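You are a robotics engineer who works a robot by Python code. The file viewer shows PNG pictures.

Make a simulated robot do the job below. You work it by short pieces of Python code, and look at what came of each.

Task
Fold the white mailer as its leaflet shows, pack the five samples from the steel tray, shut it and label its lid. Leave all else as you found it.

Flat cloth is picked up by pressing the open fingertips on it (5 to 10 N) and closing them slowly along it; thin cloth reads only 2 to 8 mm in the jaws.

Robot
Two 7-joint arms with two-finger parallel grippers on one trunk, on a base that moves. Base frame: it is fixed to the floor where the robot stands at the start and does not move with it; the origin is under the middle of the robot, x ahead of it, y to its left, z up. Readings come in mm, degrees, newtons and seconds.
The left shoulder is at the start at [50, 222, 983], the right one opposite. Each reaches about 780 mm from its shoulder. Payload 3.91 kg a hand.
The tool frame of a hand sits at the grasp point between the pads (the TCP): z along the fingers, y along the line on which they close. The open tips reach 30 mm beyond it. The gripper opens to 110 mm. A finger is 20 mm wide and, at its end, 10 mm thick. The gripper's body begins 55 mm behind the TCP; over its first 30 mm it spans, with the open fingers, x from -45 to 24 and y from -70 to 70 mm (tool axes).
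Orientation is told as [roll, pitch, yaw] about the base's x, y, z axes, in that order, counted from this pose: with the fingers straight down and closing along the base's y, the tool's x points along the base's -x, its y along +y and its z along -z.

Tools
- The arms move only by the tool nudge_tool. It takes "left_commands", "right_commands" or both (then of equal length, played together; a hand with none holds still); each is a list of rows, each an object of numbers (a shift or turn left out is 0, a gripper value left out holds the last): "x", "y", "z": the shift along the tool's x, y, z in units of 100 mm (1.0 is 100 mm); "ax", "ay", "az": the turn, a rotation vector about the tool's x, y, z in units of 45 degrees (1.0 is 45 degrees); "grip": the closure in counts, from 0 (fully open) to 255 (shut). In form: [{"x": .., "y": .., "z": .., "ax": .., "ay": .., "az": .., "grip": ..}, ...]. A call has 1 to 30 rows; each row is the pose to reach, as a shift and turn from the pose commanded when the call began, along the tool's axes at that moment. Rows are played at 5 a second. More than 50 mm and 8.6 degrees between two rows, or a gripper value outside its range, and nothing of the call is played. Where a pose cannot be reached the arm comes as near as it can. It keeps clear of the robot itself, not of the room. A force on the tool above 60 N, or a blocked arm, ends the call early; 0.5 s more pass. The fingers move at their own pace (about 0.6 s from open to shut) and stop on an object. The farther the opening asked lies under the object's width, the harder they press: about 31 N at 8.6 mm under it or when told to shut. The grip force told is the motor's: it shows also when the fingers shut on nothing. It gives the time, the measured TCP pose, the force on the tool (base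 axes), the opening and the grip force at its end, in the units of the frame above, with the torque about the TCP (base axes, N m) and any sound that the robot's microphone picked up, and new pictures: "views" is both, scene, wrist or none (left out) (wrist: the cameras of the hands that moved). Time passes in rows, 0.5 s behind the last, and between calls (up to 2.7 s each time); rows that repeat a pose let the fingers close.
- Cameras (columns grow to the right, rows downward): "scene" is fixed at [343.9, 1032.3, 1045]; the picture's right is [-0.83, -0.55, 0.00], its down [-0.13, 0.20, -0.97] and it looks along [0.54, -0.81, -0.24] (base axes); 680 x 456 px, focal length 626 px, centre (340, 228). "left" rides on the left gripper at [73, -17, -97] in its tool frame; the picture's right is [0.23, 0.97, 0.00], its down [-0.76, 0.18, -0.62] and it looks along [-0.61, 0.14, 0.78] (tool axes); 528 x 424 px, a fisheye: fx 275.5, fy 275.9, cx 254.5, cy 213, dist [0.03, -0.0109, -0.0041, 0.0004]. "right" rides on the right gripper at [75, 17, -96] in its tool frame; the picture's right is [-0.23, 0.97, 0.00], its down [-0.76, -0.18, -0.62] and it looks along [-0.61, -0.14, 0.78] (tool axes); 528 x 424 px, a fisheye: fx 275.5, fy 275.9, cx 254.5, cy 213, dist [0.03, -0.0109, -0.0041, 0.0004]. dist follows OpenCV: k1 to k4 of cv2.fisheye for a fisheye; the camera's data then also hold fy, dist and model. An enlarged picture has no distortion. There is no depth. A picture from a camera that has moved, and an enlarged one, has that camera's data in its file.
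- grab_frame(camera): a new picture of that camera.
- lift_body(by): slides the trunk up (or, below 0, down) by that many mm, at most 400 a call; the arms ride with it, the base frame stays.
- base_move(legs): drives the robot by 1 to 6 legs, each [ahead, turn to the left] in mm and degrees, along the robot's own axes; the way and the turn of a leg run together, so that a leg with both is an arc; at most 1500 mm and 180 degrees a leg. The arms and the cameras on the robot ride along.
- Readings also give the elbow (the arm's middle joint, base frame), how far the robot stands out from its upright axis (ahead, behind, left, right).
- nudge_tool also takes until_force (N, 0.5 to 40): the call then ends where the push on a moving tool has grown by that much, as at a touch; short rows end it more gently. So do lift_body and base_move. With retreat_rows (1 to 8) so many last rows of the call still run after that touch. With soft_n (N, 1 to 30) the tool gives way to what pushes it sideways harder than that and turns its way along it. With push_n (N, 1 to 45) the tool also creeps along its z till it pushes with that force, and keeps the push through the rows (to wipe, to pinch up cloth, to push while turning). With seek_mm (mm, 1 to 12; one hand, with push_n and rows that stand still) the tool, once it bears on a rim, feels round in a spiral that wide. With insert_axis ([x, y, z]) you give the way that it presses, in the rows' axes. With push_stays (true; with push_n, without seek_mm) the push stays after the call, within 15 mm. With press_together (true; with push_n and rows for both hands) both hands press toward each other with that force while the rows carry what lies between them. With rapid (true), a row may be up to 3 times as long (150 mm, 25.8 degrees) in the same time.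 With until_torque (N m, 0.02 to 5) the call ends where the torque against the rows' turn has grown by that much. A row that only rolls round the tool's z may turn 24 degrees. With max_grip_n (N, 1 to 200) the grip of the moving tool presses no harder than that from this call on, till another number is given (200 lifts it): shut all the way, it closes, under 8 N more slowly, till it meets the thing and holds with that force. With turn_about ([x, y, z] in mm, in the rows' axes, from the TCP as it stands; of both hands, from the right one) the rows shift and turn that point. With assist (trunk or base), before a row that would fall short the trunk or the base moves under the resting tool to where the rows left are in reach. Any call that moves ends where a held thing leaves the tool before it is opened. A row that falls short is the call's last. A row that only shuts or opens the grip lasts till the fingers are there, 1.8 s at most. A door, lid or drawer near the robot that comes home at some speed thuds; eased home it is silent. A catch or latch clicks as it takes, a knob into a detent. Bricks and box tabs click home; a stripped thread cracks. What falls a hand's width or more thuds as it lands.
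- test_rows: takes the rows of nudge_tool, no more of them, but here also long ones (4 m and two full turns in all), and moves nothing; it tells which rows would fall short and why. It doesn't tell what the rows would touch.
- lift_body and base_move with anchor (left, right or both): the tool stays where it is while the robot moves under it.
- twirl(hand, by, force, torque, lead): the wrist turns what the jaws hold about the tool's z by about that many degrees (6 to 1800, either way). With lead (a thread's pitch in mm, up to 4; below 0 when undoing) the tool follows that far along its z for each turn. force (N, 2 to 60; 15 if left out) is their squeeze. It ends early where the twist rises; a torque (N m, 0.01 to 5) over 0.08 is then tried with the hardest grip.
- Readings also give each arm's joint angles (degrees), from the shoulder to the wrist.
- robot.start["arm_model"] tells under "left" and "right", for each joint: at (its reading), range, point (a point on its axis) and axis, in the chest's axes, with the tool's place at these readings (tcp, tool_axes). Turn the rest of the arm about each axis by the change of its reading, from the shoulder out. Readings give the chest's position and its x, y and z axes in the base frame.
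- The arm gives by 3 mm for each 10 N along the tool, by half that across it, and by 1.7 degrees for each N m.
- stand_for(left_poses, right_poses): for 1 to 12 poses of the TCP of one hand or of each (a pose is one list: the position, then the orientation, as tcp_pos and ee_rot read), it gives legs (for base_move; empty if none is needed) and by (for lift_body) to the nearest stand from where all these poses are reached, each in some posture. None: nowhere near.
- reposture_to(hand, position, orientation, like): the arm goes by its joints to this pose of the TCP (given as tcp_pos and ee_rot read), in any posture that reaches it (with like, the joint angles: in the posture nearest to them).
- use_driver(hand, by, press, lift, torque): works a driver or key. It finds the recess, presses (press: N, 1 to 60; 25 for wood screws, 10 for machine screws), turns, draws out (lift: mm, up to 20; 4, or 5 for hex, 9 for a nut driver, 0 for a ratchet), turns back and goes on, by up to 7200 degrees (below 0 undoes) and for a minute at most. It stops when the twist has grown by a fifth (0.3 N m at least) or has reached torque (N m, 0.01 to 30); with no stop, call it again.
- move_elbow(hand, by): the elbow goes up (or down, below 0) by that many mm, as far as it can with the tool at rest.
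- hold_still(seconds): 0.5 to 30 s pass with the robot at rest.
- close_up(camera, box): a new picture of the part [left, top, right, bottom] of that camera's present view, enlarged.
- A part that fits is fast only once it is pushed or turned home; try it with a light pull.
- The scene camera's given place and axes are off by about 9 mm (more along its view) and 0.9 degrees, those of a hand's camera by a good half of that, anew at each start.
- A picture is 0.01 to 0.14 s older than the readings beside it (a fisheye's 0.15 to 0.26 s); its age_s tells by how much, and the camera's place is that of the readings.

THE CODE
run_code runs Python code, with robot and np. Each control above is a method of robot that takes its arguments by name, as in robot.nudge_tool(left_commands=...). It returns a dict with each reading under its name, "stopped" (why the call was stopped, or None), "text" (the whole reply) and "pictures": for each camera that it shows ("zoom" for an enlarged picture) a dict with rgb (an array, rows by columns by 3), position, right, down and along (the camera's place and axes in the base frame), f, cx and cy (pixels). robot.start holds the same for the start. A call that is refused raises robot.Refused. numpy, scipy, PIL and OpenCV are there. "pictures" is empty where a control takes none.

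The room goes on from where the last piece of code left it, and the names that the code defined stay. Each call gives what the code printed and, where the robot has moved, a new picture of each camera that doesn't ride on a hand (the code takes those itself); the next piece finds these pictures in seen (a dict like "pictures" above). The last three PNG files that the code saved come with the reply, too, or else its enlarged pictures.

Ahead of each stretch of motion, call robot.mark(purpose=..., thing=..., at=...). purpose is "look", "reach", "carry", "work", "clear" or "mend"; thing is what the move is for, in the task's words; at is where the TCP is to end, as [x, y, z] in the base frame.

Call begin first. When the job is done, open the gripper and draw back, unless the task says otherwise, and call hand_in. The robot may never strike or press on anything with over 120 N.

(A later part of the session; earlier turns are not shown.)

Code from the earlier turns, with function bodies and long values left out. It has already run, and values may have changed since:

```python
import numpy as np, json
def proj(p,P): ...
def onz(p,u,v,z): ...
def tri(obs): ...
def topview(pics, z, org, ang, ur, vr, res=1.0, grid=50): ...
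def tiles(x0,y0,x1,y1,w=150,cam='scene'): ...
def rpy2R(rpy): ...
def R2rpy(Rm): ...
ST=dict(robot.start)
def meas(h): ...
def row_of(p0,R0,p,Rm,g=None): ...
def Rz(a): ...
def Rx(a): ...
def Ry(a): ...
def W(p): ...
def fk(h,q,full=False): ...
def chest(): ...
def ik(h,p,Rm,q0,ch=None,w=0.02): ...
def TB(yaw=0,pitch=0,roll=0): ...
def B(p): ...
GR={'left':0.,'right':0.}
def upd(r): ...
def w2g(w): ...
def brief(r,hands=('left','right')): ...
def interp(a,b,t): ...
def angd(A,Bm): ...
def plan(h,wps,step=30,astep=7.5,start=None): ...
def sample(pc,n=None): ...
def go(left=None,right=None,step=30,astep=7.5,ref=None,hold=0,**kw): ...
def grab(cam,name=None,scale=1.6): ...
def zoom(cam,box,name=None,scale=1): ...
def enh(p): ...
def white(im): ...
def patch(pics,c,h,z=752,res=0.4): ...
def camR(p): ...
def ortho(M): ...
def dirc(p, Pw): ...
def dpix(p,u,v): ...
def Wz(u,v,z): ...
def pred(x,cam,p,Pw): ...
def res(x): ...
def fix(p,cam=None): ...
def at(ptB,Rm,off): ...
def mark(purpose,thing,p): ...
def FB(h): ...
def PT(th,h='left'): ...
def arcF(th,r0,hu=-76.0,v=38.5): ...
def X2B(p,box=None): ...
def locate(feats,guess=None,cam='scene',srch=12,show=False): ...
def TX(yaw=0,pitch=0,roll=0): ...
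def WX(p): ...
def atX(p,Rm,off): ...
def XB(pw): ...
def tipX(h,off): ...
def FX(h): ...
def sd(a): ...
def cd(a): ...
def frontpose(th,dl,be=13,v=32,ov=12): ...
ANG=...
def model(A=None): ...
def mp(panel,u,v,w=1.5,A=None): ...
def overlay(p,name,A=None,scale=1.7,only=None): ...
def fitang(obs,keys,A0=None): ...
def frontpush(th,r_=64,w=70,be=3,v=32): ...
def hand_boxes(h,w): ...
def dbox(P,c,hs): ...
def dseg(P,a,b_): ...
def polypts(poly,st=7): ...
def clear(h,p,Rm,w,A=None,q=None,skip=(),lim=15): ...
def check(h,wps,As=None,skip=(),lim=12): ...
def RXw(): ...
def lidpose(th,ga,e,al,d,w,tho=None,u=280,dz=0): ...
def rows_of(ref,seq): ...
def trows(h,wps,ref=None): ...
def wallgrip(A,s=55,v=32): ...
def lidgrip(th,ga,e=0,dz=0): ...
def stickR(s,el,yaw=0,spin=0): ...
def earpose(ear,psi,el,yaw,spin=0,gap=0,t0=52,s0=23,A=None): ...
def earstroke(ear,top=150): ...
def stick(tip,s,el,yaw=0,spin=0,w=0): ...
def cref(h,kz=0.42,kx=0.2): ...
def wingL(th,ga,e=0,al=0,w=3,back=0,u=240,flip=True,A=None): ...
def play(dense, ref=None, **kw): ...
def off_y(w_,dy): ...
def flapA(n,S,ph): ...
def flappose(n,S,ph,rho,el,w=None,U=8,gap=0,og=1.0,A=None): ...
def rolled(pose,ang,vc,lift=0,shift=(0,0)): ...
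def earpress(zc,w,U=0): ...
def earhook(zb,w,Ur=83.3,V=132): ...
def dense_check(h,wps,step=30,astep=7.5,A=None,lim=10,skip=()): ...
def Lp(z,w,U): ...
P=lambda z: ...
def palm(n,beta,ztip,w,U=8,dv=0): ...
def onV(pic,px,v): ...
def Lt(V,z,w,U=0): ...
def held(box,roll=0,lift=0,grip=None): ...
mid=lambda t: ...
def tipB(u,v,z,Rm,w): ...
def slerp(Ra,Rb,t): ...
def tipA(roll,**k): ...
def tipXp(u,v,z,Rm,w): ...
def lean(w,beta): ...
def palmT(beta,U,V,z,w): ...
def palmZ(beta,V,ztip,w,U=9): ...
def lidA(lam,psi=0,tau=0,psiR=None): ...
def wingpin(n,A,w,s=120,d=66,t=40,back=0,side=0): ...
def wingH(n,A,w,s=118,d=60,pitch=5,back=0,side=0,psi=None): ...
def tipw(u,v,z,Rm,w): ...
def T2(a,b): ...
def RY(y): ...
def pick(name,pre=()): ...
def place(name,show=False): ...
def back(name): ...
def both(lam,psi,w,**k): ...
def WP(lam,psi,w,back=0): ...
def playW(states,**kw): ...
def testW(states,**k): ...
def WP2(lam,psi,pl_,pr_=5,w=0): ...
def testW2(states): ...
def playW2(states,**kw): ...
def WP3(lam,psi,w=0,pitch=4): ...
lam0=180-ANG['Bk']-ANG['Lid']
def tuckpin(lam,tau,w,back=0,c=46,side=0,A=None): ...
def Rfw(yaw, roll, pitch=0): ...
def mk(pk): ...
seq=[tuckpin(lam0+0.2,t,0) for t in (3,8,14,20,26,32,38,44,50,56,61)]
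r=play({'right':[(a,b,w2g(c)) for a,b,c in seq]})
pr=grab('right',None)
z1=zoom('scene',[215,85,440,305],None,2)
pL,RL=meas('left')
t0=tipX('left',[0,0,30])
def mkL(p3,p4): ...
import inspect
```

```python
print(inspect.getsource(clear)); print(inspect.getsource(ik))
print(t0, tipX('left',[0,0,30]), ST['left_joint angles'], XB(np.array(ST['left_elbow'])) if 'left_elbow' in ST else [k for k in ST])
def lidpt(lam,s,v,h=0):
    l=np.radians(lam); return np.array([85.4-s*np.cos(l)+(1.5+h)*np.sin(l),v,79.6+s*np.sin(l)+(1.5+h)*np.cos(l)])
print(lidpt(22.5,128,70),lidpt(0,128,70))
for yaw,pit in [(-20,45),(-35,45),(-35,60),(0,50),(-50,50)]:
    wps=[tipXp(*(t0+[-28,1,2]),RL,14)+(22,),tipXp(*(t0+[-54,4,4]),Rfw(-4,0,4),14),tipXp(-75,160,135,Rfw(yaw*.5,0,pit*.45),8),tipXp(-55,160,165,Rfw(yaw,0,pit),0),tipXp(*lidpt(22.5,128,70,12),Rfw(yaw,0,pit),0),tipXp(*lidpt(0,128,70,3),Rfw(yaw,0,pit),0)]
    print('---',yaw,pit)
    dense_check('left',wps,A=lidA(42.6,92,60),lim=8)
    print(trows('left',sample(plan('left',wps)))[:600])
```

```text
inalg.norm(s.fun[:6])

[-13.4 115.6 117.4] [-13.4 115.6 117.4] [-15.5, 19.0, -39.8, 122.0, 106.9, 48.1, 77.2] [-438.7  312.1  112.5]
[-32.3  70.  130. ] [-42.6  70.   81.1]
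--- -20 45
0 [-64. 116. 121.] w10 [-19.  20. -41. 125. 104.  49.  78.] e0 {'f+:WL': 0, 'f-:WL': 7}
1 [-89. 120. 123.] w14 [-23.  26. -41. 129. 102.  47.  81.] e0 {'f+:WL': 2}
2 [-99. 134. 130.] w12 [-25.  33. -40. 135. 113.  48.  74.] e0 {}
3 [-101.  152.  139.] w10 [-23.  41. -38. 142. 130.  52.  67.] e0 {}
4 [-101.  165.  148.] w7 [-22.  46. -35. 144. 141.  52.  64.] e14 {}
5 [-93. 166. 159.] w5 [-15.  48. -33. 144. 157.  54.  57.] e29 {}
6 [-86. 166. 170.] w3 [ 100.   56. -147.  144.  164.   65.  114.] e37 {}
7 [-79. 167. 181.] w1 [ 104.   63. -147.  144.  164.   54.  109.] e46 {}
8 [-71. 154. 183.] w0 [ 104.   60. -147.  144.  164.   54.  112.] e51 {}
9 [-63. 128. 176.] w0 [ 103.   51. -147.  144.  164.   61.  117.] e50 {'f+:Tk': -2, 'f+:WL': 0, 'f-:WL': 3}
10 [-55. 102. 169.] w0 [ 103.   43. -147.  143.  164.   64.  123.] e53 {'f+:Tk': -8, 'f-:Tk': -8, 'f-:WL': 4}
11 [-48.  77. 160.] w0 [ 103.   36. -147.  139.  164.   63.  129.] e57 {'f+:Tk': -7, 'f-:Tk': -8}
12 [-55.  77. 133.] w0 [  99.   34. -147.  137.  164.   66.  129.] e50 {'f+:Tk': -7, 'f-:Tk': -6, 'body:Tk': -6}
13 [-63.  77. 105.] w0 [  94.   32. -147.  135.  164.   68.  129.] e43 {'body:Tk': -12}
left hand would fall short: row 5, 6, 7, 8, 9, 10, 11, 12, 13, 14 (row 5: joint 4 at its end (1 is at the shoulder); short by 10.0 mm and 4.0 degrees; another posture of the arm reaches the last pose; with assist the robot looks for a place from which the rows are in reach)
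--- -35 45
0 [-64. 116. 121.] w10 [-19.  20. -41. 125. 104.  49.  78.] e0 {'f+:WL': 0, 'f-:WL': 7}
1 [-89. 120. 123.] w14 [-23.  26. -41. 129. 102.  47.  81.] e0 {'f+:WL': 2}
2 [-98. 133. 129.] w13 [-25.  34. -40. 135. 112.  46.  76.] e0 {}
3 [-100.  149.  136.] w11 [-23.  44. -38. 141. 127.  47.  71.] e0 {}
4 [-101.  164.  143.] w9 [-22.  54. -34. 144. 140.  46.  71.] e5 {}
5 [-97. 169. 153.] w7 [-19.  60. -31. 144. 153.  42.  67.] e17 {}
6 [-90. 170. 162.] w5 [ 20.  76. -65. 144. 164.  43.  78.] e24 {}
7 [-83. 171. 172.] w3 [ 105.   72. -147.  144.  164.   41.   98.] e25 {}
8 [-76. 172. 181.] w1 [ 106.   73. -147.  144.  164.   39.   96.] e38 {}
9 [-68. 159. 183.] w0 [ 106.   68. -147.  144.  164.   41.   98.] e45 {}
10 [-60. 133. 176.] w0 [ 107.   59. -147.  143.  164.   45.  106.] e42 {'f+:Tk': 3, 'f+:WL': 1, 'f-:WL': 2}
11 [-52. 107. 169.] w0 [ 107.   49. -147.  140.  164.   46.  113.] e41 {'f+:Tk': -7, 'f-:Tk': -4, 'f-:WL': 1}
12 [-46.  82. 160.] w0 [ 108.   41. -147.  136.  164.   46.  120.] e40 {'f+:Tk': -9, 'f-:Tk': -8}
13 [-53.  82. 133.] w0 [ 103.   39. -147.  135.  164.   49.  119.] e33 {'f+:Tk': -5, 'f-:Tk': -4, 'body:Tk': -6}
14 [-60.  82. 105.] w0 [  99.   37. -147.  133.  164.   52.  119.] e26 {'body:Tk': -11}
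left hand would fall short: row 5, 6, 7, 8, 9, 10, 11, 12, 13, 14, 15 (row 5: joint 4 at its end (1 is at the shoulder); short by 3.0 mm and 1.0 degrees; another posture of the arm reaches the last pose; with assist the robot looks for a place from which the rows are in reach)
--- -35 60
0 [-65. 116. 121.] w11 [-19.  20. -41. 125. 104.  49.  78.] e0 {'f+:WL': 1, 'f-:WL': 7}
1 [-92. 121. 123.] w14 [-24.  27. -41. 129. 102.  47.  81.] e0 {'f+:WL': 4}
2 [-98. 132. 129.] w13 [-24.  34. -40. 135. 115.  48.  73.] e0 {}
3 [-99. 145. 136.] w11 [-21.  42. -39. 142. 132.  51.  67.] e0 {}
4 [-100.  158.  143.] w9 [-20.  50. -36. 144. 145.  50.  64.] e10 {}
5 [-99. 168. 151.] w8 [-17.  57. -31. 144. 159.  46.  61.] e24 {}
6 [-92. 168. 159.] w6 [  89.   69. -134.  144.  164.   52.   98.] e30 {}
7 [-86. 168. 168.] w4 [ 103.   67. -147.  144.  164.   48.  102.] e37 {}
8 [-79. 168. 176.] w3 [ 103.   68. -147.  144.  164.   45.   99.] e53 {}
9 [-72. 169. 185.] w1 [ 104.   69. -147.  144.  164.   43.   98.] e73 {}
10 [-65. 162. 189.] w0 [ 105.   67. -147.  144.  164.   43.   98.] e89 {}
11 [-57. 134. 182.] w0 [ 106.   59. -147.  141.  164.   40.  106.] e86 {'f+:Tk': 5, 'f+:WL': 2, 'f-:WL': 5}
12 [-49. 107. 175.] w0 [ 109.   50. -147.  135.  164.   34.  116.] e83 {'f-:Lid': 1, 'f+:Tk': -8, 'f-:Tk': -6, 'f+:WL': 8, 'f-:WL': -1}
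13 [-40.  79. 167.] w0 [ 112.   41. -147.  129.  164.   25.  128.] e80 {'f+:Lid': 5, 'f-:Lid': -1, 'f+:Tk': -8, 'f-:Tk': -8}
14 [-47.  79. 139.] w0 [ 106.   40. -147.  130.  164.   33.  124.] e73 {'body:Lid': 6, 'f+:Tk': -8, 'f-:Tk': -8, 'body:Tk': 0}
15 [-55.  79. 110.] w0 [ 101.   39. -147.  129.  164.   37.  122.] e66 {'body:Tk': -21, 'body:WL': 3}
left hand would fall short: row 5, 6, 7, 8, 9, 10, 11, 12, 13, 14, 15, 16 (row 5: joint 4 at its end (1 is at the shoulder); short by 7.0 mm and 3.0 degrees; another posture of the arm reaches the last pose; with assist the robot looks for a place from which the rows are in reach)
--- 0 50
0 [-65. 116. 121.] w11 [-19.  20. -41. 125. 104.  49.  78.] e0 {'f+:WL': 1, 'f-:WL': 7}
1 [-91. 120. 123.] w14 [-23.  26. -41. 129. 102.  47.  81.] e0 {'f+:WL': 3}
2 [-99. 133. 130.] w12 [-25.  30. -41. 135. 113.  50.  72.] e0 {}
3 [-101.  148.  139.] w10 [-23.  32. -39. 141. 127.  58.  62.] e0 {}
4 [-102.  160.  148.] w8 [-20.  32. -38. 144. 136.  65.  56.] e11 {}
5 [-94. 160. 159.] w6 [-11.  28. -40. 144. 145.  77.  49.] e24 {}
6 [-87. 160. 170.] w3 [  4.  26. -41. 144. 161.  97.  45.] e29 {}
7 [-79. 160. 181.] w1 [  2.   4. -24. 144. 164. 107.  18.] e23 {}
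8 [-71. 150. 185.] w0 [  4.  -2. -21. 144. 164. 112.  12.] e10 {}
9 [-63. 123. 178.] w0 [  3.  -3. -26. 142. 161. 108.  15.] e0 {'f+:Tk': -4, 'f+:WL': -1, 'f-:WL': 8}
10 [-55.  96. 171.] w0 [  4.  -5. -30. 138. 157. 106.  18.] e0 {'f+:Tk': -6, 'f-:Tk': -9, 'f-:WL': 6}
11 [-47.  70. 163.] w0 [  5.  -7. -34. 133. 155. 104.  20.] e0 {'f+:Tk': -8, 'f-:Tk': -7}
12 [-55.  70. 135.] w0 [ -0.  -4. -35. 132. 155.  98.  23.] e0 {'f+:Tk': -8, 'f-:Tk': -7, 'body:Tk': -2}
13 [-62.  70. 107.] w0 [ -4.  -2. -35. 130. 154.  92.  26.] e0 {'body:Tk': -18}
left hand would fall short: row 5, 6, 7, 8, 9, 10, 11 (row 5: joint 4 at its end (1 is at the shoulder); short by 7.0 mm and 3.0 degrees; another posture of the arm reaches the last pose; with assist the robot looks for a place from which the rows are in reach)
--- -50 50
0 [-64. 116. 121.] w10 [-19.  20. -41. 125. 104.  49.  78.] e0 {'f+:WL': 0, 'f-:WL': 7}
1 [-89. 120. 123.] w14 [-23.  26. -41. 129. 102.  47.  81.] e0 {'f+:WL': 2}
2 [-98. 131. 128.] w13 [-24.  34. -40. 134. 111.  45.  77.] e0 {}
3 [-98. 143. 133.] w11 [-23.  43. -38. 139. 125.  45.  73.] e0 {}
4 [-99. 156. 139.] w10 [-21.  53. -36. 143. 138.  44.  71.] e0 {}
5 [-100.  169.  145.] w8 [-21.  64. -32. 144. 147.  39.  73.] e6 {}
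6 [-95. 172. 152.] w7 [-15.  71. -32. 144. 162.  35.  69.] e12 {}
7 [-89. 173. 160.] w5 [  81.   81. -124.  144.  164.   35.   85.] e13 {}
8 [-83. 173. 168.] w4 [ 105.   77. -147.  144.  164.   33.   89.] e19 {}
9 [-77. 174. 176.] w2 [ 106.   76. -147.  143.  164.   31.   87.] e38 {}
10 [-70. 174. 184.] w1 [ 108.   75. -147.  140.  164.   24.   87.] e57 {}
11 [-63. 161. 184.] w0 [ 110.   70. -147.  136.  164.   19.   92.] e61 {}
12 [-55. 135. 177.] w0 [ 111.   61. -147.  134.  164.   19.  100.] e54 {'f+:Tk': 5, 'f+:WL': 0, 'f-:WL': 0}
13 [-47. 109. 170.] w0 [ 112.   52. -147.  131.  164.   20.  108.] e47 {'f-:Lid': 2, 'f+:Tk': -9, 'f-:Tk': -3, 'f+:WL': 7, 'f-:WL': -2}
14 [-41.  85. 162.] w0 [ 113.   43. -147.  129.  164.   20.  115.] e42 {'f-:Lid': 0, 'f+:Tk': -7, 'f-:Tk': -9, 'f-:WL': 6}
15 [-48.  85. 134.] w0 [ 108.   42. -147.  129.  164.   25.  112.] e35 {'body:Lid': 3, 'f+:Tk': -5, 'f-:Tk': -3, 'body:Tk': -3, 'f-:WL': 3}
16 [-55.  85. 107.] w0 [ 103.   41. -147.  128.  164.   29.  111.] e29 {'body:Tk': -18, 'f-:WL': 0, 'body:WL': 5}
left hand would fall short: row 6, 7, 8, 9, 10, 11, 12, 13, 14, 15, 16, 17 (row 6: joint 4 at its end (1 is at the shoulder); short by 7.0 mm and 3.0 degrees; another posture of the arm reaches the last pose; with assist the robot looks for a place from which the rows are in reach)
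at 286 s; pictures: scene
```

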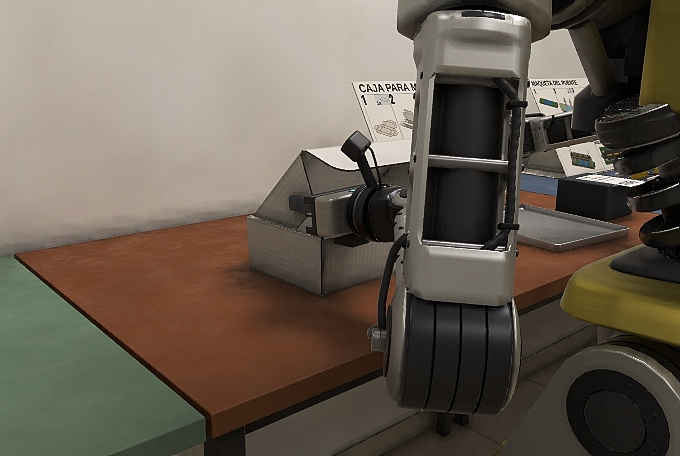

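```python
print(ST['left_contact_force'],ST['right_contact_force'],GR)
wpsL=[tipXp(*(t0+[-28,1,2]),RL,14)+(22,),tipXp(*(t0+[-55,4,4]),Rfw(-2,0,1),14),tipXp(-70,142,128,Rfw(-2,0,1),7)]
rest=[tipXp(-52,140,160,Rfw(-2,0,3),0),tipXp(-42,75,162,Rfw(-4,0,5),0),tipXp(-42,75,150,Rfw(-4,0,5),0),tipXp(-54,75,90,Rfw(-4,0,5),0)]
dense_check('left',wpsL+rest,A=lidA(42.6,92,60),lim=8)
print(trows('left',sample(plan('left',wpsL+rest)))[:600])
print(R2rpy(RXw().T@RL),R2rpy(RXw().T@Rfw(0,0,0)))
```

```text
[0.1, -1.1, 3.9] [-0.4, 0.6, -0.1] {'left': 255.0, 'right': 255.0}
0 [-65. 116. 121.] w11 [-19.  20. -41. 125. 104.  49.  78.] e0 {'f+:WL': 1, 'f-:WL': 7}
1 [-92. 119. 122.] w14 [-23.  25. -43. 127.  97.  49.  85.] e0 {'f+:WL': 4}
2 [-100.  142.  128.] w7 [-26.  31. -40. 130.  96.  48.  89.] e0 {}
3 [-86. 142. 154.] w2 [-23.  31. -40. 135. 107.  49.  78.] e0 {}
4 [-79. 121. 163.] w0 [-19.  27. -42. 135. 112.  51.  70.] e0 {'f+:Tk': -3, 'f+:WL': 6, 'f-:WL': 8}
5 [-74.  92. 164.] w0 [-16.  22. -46. 133. 113.  52.  65.] e0 {'f+:Tk': -8, 'f-:Tk': -8}
6 [-72.  77. 150.] w0 [-15.  20. -47. 129. 111.  51.  67.] e0 {'f+:Tk': 1, 'f-:Tk': 1}
7 [-78.  77. 121.] w0 [-17.  21. -48. 125. 105.  50.  75.] e0 {}
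8 [-84.  77.  93.] w0 [-17.  22. -49. 120.  99.  50.  83.] e0 {'f+:F': 1, 'f-:F': 1}
every row is in reach
solution.py:74: UserWarning: Gimbal lock detected. Setting third angle to zero since it is not possible to uniquely determine all angles.
[  22.5   85.4 -155.8] [180.  90.   0.]
at 286 s; pictures: scene
```

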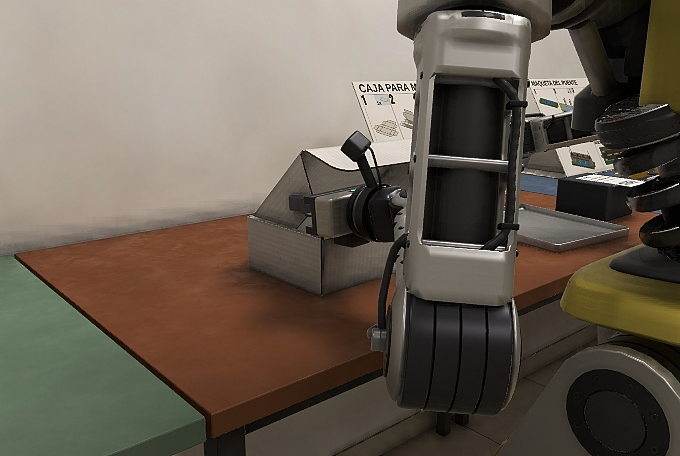

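```python
print(RXw().T@RL[:,2], RXw().T@RL[:,1])
g14=w2g(14)
rowsL=[(*tipXp(*t0,RL,14)[:2],g14),(*tipXp(*(t0+[-20,0.5,1.5]),RL,14)[:2],g14),(*tipXp(*(t0+[-42,1.5,3]),RL,14)[:2],g14),(*tipXp(*(t0+[-58,6,5]),RL,14)[:2],g14),(*tipXp(-73,140,130,RL,14)[:2],w2g(7))]
mark('clear','left wing of the mailer',rowsL[-1][0])
r=play({'left':rowsL},views='both'); brief(r)
print(tipX('left',[0,0,30]))
grab('left','l.png',1.5); grab('right','r.png',1.5); grab('scene','s.png',1.5)
```

```text
[ 1.   0.  -0.1] [ 0. -1.  0.]
t=289.8 stopped=None
 left B=[-54.9  87.5 129.9] rpy=[  24.    85.  -153.4] F=[-0.1  0.2  0.5] M=[ 0.   -0.04 -0.03] w=6.0 gf=0.1 q=[  8.  44. -78. 132. 111.  83.  92.]
 # left joints allow a turn about the tool's z of: [280.0, -20.0]
 # stops so far: 1
t=289.8 stopped=None
 left B=[-54.9  87.5 129.9] rpy=[  24.    85.  -153.4] F=[-0.1  0.2  0.5] M=[ 0.   -0.04 -0.03] w=6.0 gf=0.1 q=[  8.  44. -78. 132. 111.  83.  92.]
 right B=[ -24.  -176.1  176.1] rpy=[ -90.    17.6 -179. ] F=[0.1 0.2 0. ] M=[0.   0.26 0.04] w=1.8 gf=31.0 q=[ 29.  61. -56. 104. -21.  54. -36.]
 # left joints allow a turn about the tool's z of: [280.0, -20.0]
 # stops so far: 1
[-72.2 138.5 127.5]
at 290 s; pictures: scene, l.png, r.png, s.png
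```

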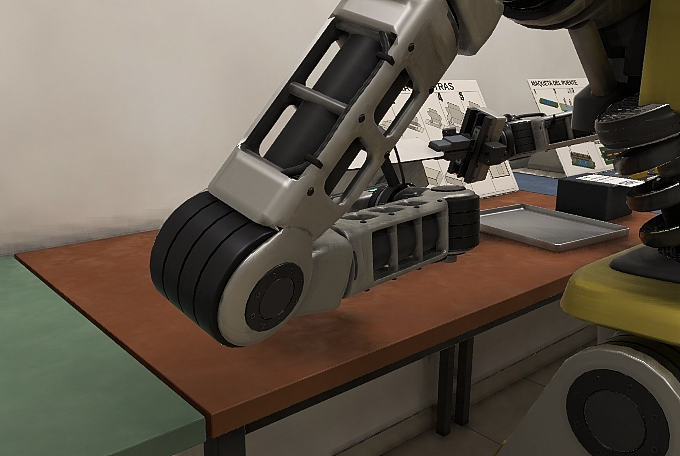

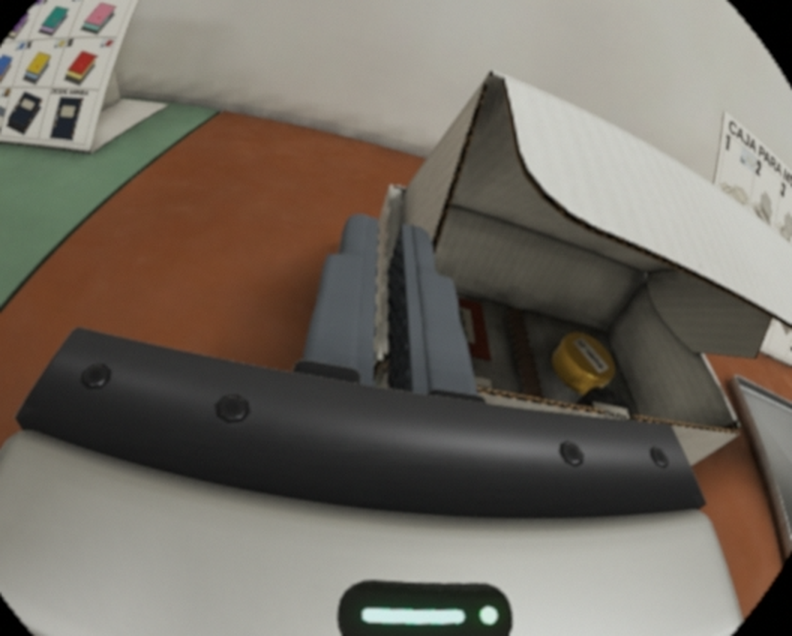

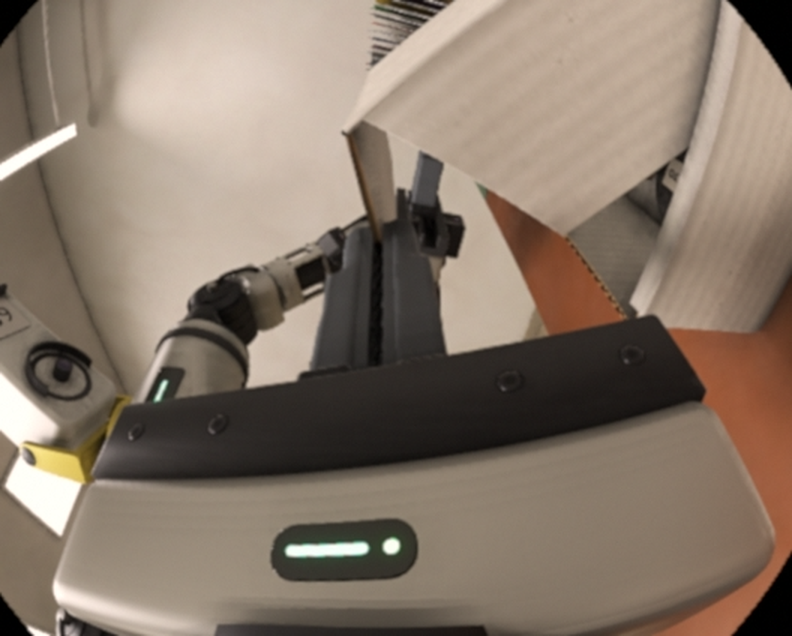

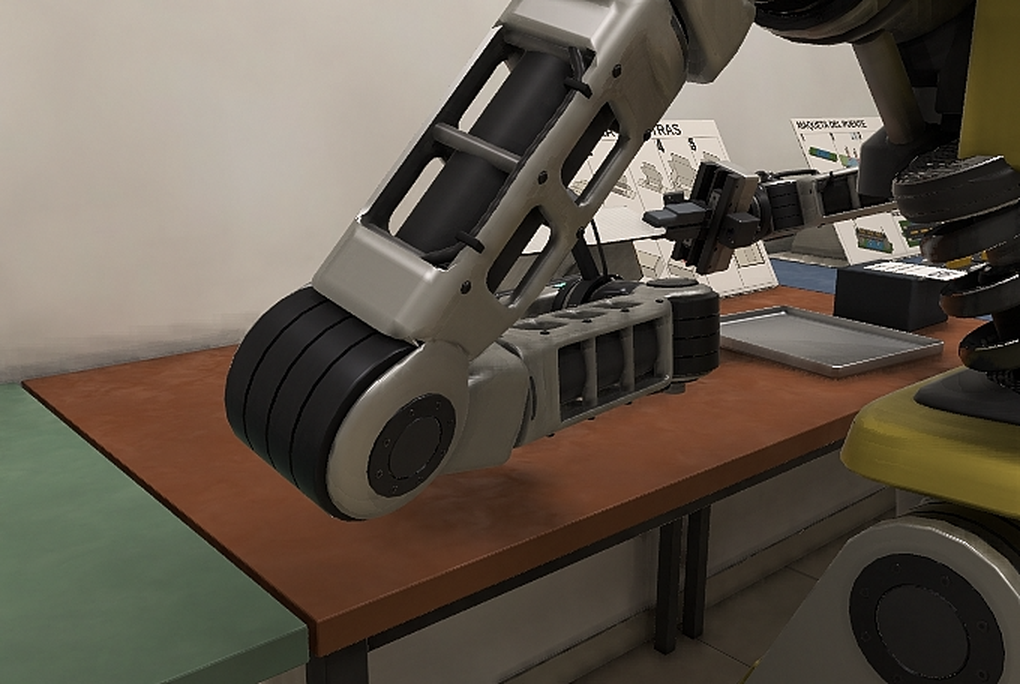

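```python
print('elbow L',B(np.array(ST['left_elbow'])),'elbow R',B(np.array(ST['right_elbow'])))
seq=[(42.8,68),(42.5,75),(42,82),(41,89),(39.5,95),(37.5,100),(35,103.5),(32,105.5),(29.5,106),(26,106),(22.5,106)]
q=np.array(ST['right_joint angles'],float)
for lam,tau in seq:
    p,Rm,w=tuckpin(lam,tau,2); q,e=ik('right',p,Rm,q); A=lidA(lam,92,tau-3.5)
    T=model(A)[1]['Tk']; tip=(T@[321+73.3,0,1.5,1])[:3]
    print(lam,tau,XB(p).round(),q.round(),'e%.0f'%e,'tip',tip.round(1),clear('right',p,Rm,2,A,q,('Tk',),8))
print(trows('right',[tuckpin(l,t,2) for l,t in seq]))
p,Rm=meas('right'); pp,RR,_=tuckpin(42.8,61,2); print(XB(p),XB(pp),angd(Rm,RR))
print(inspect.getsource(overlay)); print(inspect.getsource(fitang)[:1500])
```

```text
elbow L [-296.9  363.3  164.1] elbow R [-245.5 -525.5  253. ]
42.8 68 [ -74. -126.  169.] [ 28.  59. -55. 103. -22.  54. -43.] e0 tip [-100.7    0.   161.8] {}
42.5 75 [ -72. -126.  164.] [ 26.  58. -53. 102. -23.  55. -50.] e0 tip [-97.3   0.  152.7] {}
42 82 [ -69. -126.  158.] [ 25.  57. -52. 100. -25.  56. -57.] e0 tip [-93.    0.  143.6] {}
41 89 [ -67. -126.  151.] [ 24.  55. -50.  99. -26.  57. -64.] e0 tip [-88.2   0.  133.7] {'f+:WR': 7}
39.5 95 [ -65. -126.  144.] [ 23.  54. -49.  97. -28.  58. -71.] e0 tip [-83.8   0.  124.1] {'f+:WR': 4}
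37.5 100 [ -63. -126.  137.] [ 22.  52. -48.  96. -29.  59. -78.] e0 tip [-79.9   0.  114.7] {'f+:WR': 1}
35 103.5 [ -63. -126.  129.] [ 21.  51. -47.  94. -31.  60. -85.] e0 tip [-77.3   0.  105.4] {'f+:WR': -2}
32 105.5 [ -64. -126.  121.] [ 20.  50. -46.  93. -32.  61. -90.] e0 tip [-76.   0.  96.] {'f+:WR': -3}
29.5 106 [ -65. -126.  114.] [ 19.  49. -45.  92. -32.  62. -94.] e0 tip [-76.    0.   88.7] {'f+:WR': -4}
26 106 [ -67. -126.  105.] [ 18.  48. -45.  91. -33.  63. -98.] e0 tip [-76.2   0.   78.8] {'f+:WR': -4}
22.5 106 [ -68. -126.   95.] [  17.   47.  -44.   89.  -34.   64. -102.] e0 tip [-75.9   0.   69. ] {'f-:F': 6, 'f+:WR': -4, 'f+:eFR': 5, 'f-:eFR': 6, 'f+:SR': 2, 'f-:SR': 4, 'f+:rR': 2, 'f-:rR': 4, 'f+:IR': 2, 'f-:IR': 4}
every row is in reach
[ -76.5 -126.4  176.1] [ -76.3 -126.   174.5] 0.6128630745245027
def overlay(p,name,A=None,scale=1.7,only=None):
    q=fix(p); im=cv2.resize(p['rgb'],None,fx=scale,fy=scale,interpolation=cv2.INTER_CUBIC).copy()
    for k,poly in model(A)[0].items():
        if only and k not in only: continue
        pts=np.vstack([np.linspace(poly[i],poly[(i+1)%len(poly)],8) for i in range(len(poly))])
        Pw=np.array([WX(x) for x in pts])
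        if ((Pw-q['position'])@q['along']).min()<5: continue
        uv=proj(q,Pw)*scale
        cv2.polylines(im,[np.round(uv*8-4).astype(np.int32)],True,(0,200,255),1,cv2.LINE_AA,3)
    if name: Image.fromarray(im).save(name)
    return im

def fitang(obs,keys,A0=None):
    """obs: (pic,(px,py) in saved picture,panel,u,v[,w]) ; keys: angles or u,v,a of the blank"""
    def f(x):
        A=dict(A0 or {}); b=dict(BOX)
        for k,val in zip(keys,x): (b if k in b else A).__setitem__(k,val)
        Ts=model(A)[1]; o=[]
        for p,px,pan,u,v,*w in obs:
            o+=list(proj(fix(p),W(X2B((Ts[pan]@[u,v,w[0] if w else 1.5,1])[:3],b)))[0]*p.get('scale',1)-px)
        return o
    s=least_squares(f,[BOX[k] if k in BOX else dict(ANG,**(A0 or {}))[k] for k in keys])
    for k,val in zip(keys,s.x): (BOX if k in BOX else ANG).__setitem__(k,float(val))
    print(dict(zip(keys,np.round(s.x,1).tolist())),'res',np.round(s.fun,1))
at 290 s; pictures: scene
```

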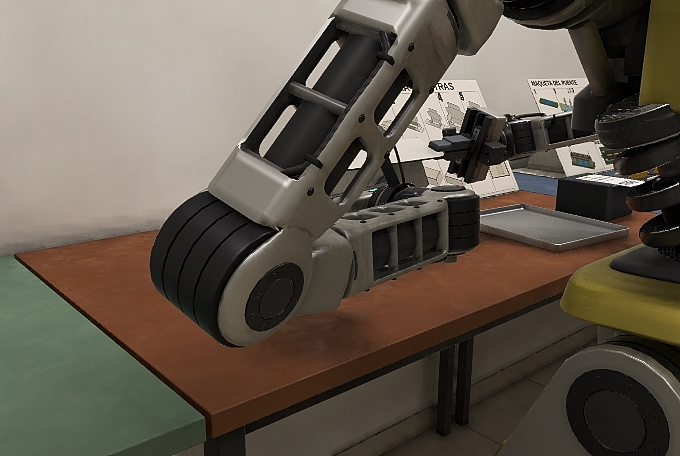

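```python
pr=grab('right',None,1.5); pl=grab('left',None,1.5)
overlay(pr,'or.png',lidA(42.6,92,57),2.0,only=['Lid','WR','Tk','F','SR'])
overlay(pl,'ol.png',lidA(42.6,92,57),2.0,only=['Lid','WL','WR','Tk','F','SR','SL'])
```

```text
at 290 s; pictures: or.png, ol.png
```

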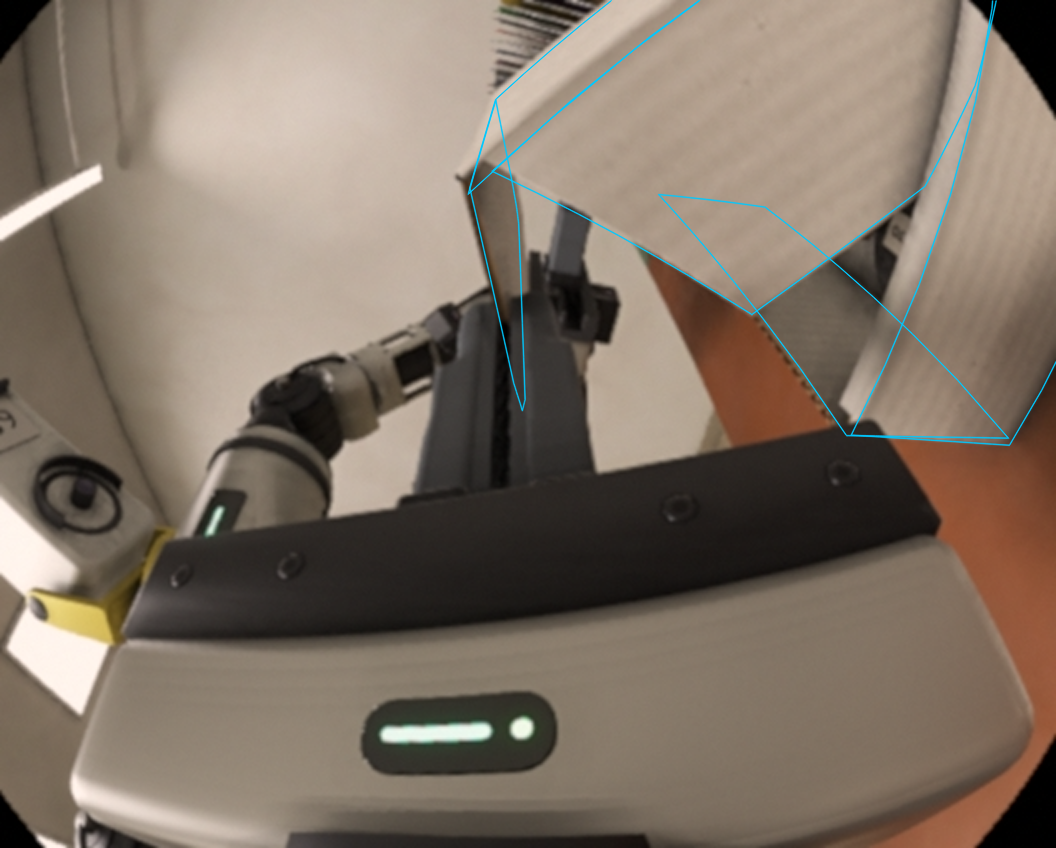

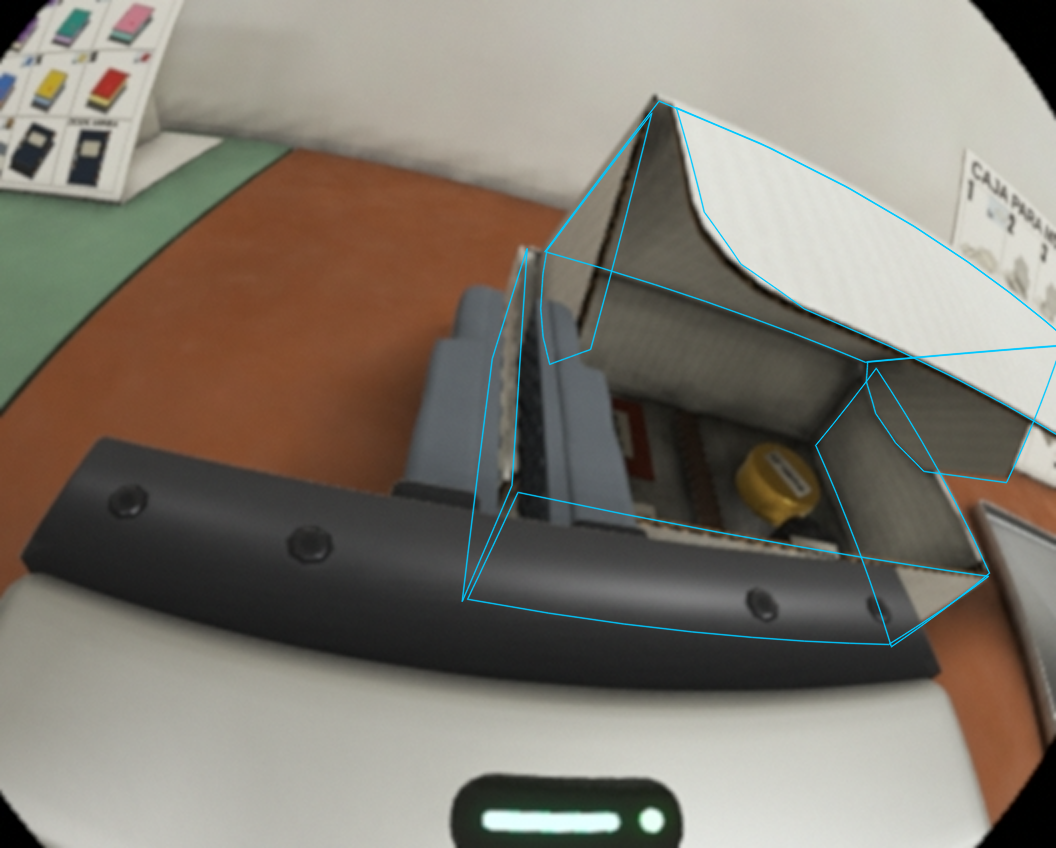

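```python
seq=[(42.8,68),(42.5,75),(42,82),(41,89),(39,95),(36.5,99.5),(33.5,102)]
dR=[(*tuckpin(l,t,2)[:2],255.) for l,t in seq]
pL,RLm=meas('left'); tL=tipX('left',[0,0,30])
dL=sample(plan('left',[tipXp(-52,140,163,RL,0)]),len(dR))
mark('work','tuck of the lid',dR[-1][0])
r=play({'right':dR,'left':dL},views='both'); brief(r)
pr=grab('right','r.png',2.0); pl=grab('left',None,2.0)
overlay(pr,'or.png',lidA(33.5,92,98.5),2.0,only=['Lid','WR','Tk','F','SR'])
overlay(pl,'ol.png',lidA(33.5,92,98.5),2.0,only=['Lid','WL','WR','Tk','F','SR','SL'])
p,Rm=meas('right'); pp,RR,_=tuckpin(33.5,102,2); print(XB(p),XB(pp),angd(Rm,RR))
```

```text
t=292.3 stopped=None
 right B=[ -13.3 -175.3  125.5] rpy=[ -90.7   68.4 -179.7] F=[ 0.6 -2.1  0.2] M=[0.29 0.29 0.02] w=1.8 gf=30.4 q=[ 20.  50. -46.  94. -31.  61. -85.]
 left B=[-34.9  88.5 165.3] rpy=[  20.7   85.5 -156.8] F=[-0.5 -0.5 -0.5] M=[ 0.02  0.03 -0.01] w=0.0 gf=22.5 q=[ 12.  44. -75. 137. 117.  84.  86.]
 # left joints allow a turn about the tool's z of: [280.0, -90.0]
 # right joints allow a turn about the tool's z of: [310.0, -110.0]
 # stops so far: 1
t=292.3 stopped=None
 left B=[-34.9  88.5 165.3] rpy=[  20.7   85.5 -156.8] F=[-0.5 -0.5 -0.5] M=[ 0.02  0.03 -0.01] w=0.0 gf=22.5 q=[ 12.  44. -75. 137. 117.  84.  86.]
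 right B=[ -13.3 -175.3  125.5] rpy=[ -90.7   68.4 -179.7] F=[ 0.6 -2.1  0.2] M=[0.29 0.29 0.02] w=1.8 gf=30.4 q=[ 20.  50. -46.  94. -31.  61. -85.]
 # left joints allow a turn about the tool's z of: [280.0, -90.0]
 # right joints allow a turn about the tool's z of: [310.0, -110.0]
 # stops so far: 1
[ -65.7 -125.7  125.5] [ -65.5 -126.   125.6] 0.32607967658857534
at 292 s; pictures: scene, r.png, or.png, ol.png
```

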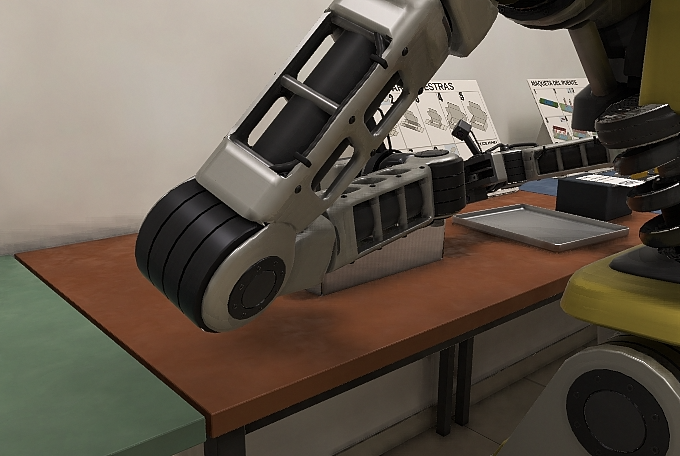

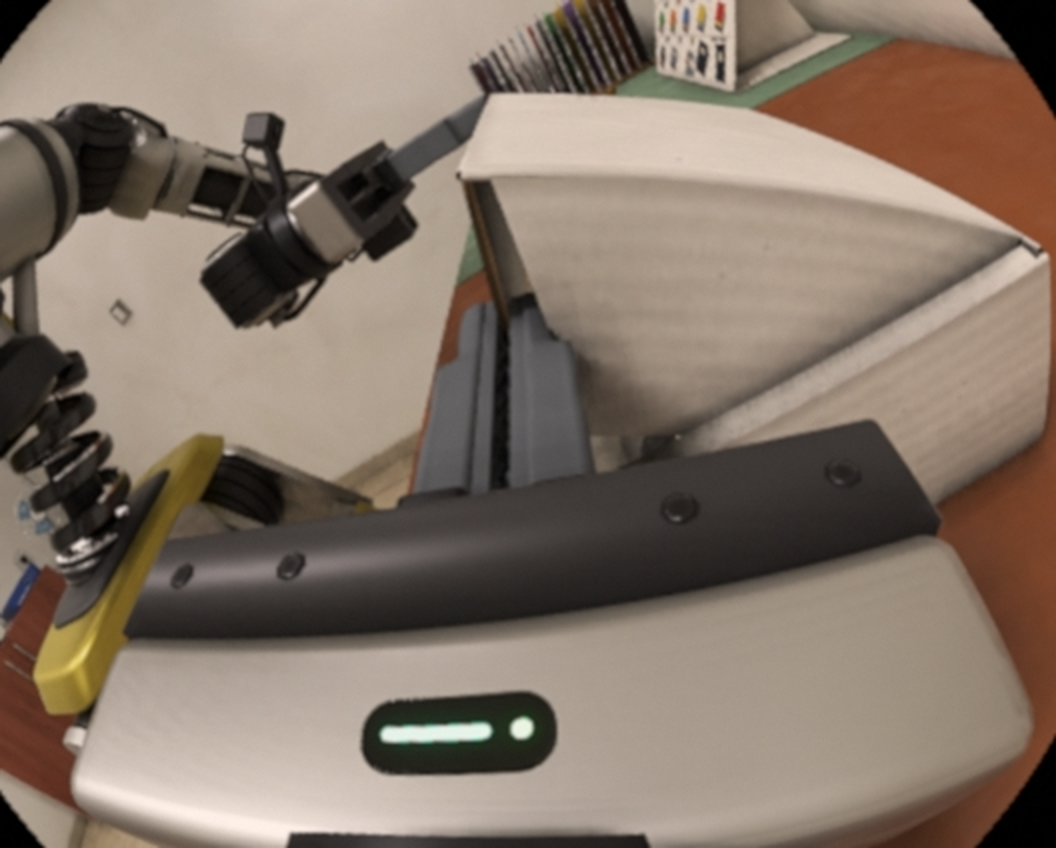

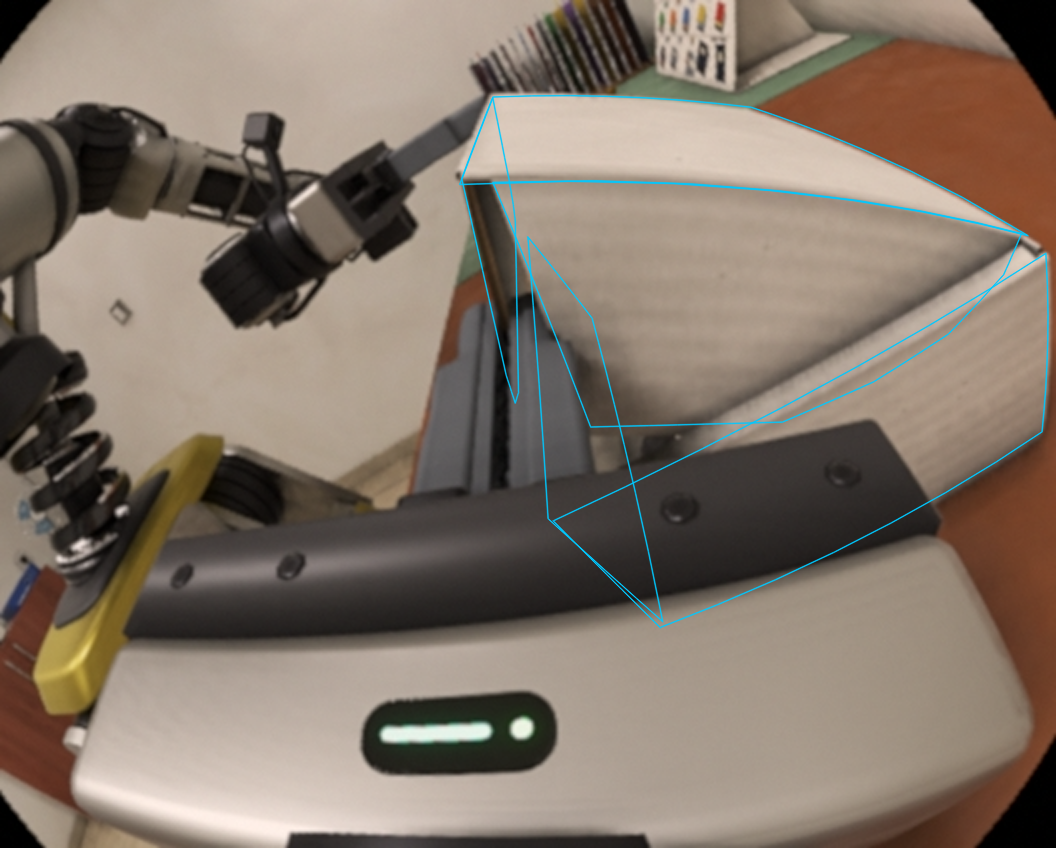

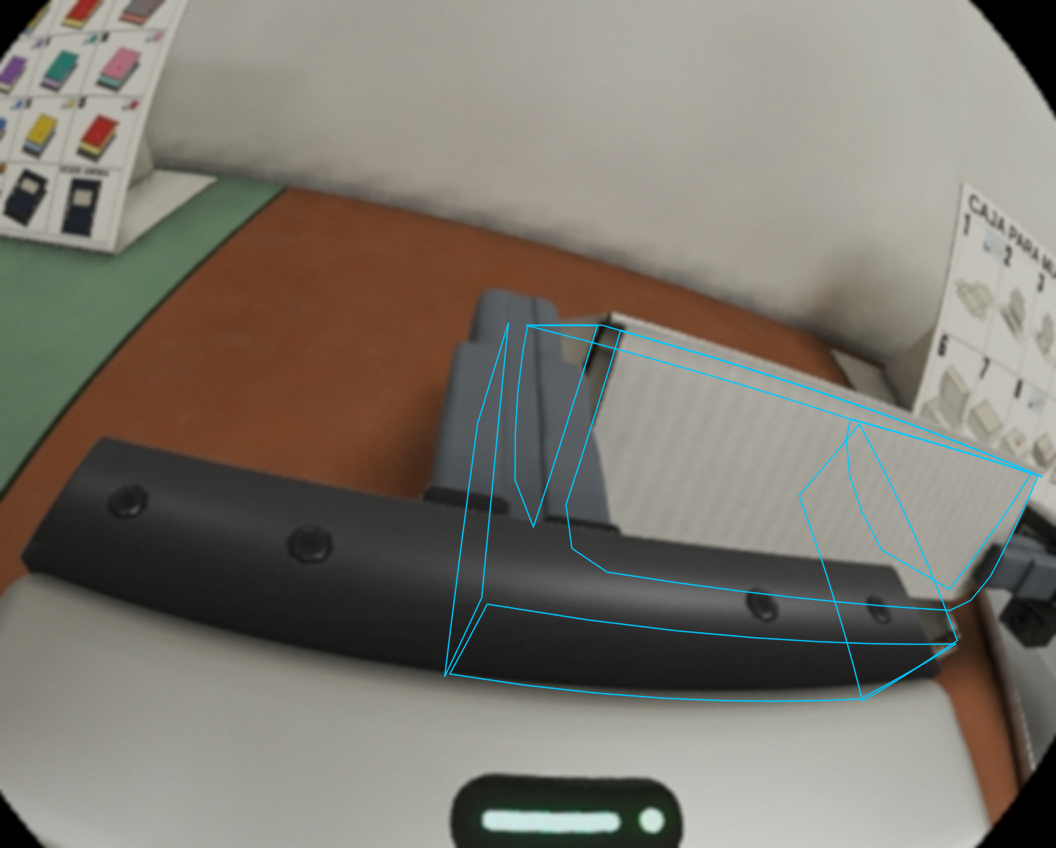

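```python
seq=[(30.5,102),(27.5,102),(25,102),(23,101.5)]
dR=[(*tuckpin(l,t,2)[:2],255.) for l,t in seq]
mark('work','lid, tuck into the box',dR[-1][0])
r=play({'right':dR},until_force=8,views='both'); brief(r,('right',))
pr=grab('right','r.png',2.0); pl=grab('left',None,2.0)
overlay(pr,'or.png',lidA(23,92,101.5),2.0,only=['Lid','WR','Tk','F','SR'])
overlay(pl,'ol.png',lidA(23,92,101.5),2.0,only=['Lid','WL','WR','Tk','F','SR','SL'])
p,Rm=meas('right'); pp,RR,_=tuckpin(23,101.5,2); print(XB(p),XB(pp),angd(Rm,RR))
```

```text
t=293.8 stopped=None
 right B=[ -17.9 -176.9   96.8] rpy=[-91.6  78.8 179.9] F=[0.7 0.3 0.2] M=[ 0.35  0.28 -0.12] w=1.8 gf=31.0 q=[ 17.  47. -44.  89. -34.  64. -98.]
 # right joints allow a turn about the tool's z of: [320.0, -90.0]
 # stops so far: 1
t=293.8 stopped=None
 right B=[ -17.9 -176.9   96.8] rpy=[-91.6  78.8 179.9] F=[0.7 0.3 0.2] M=[ 0.35  0.28 -0.12] w=1.8 gf=31.0 q=[ 17.  47. -44.  89. -34.  64. -98.]
 # right joints allow a turn about the tool's z of: [320.0, -90.0]
 # stops so far: 1
[ -70.4 -127.3   96.8] [ -71.8 -126.    97.4] 0.5543781092806449
at 294 s; pictures: scene, r.png, or.png, ol.png
```

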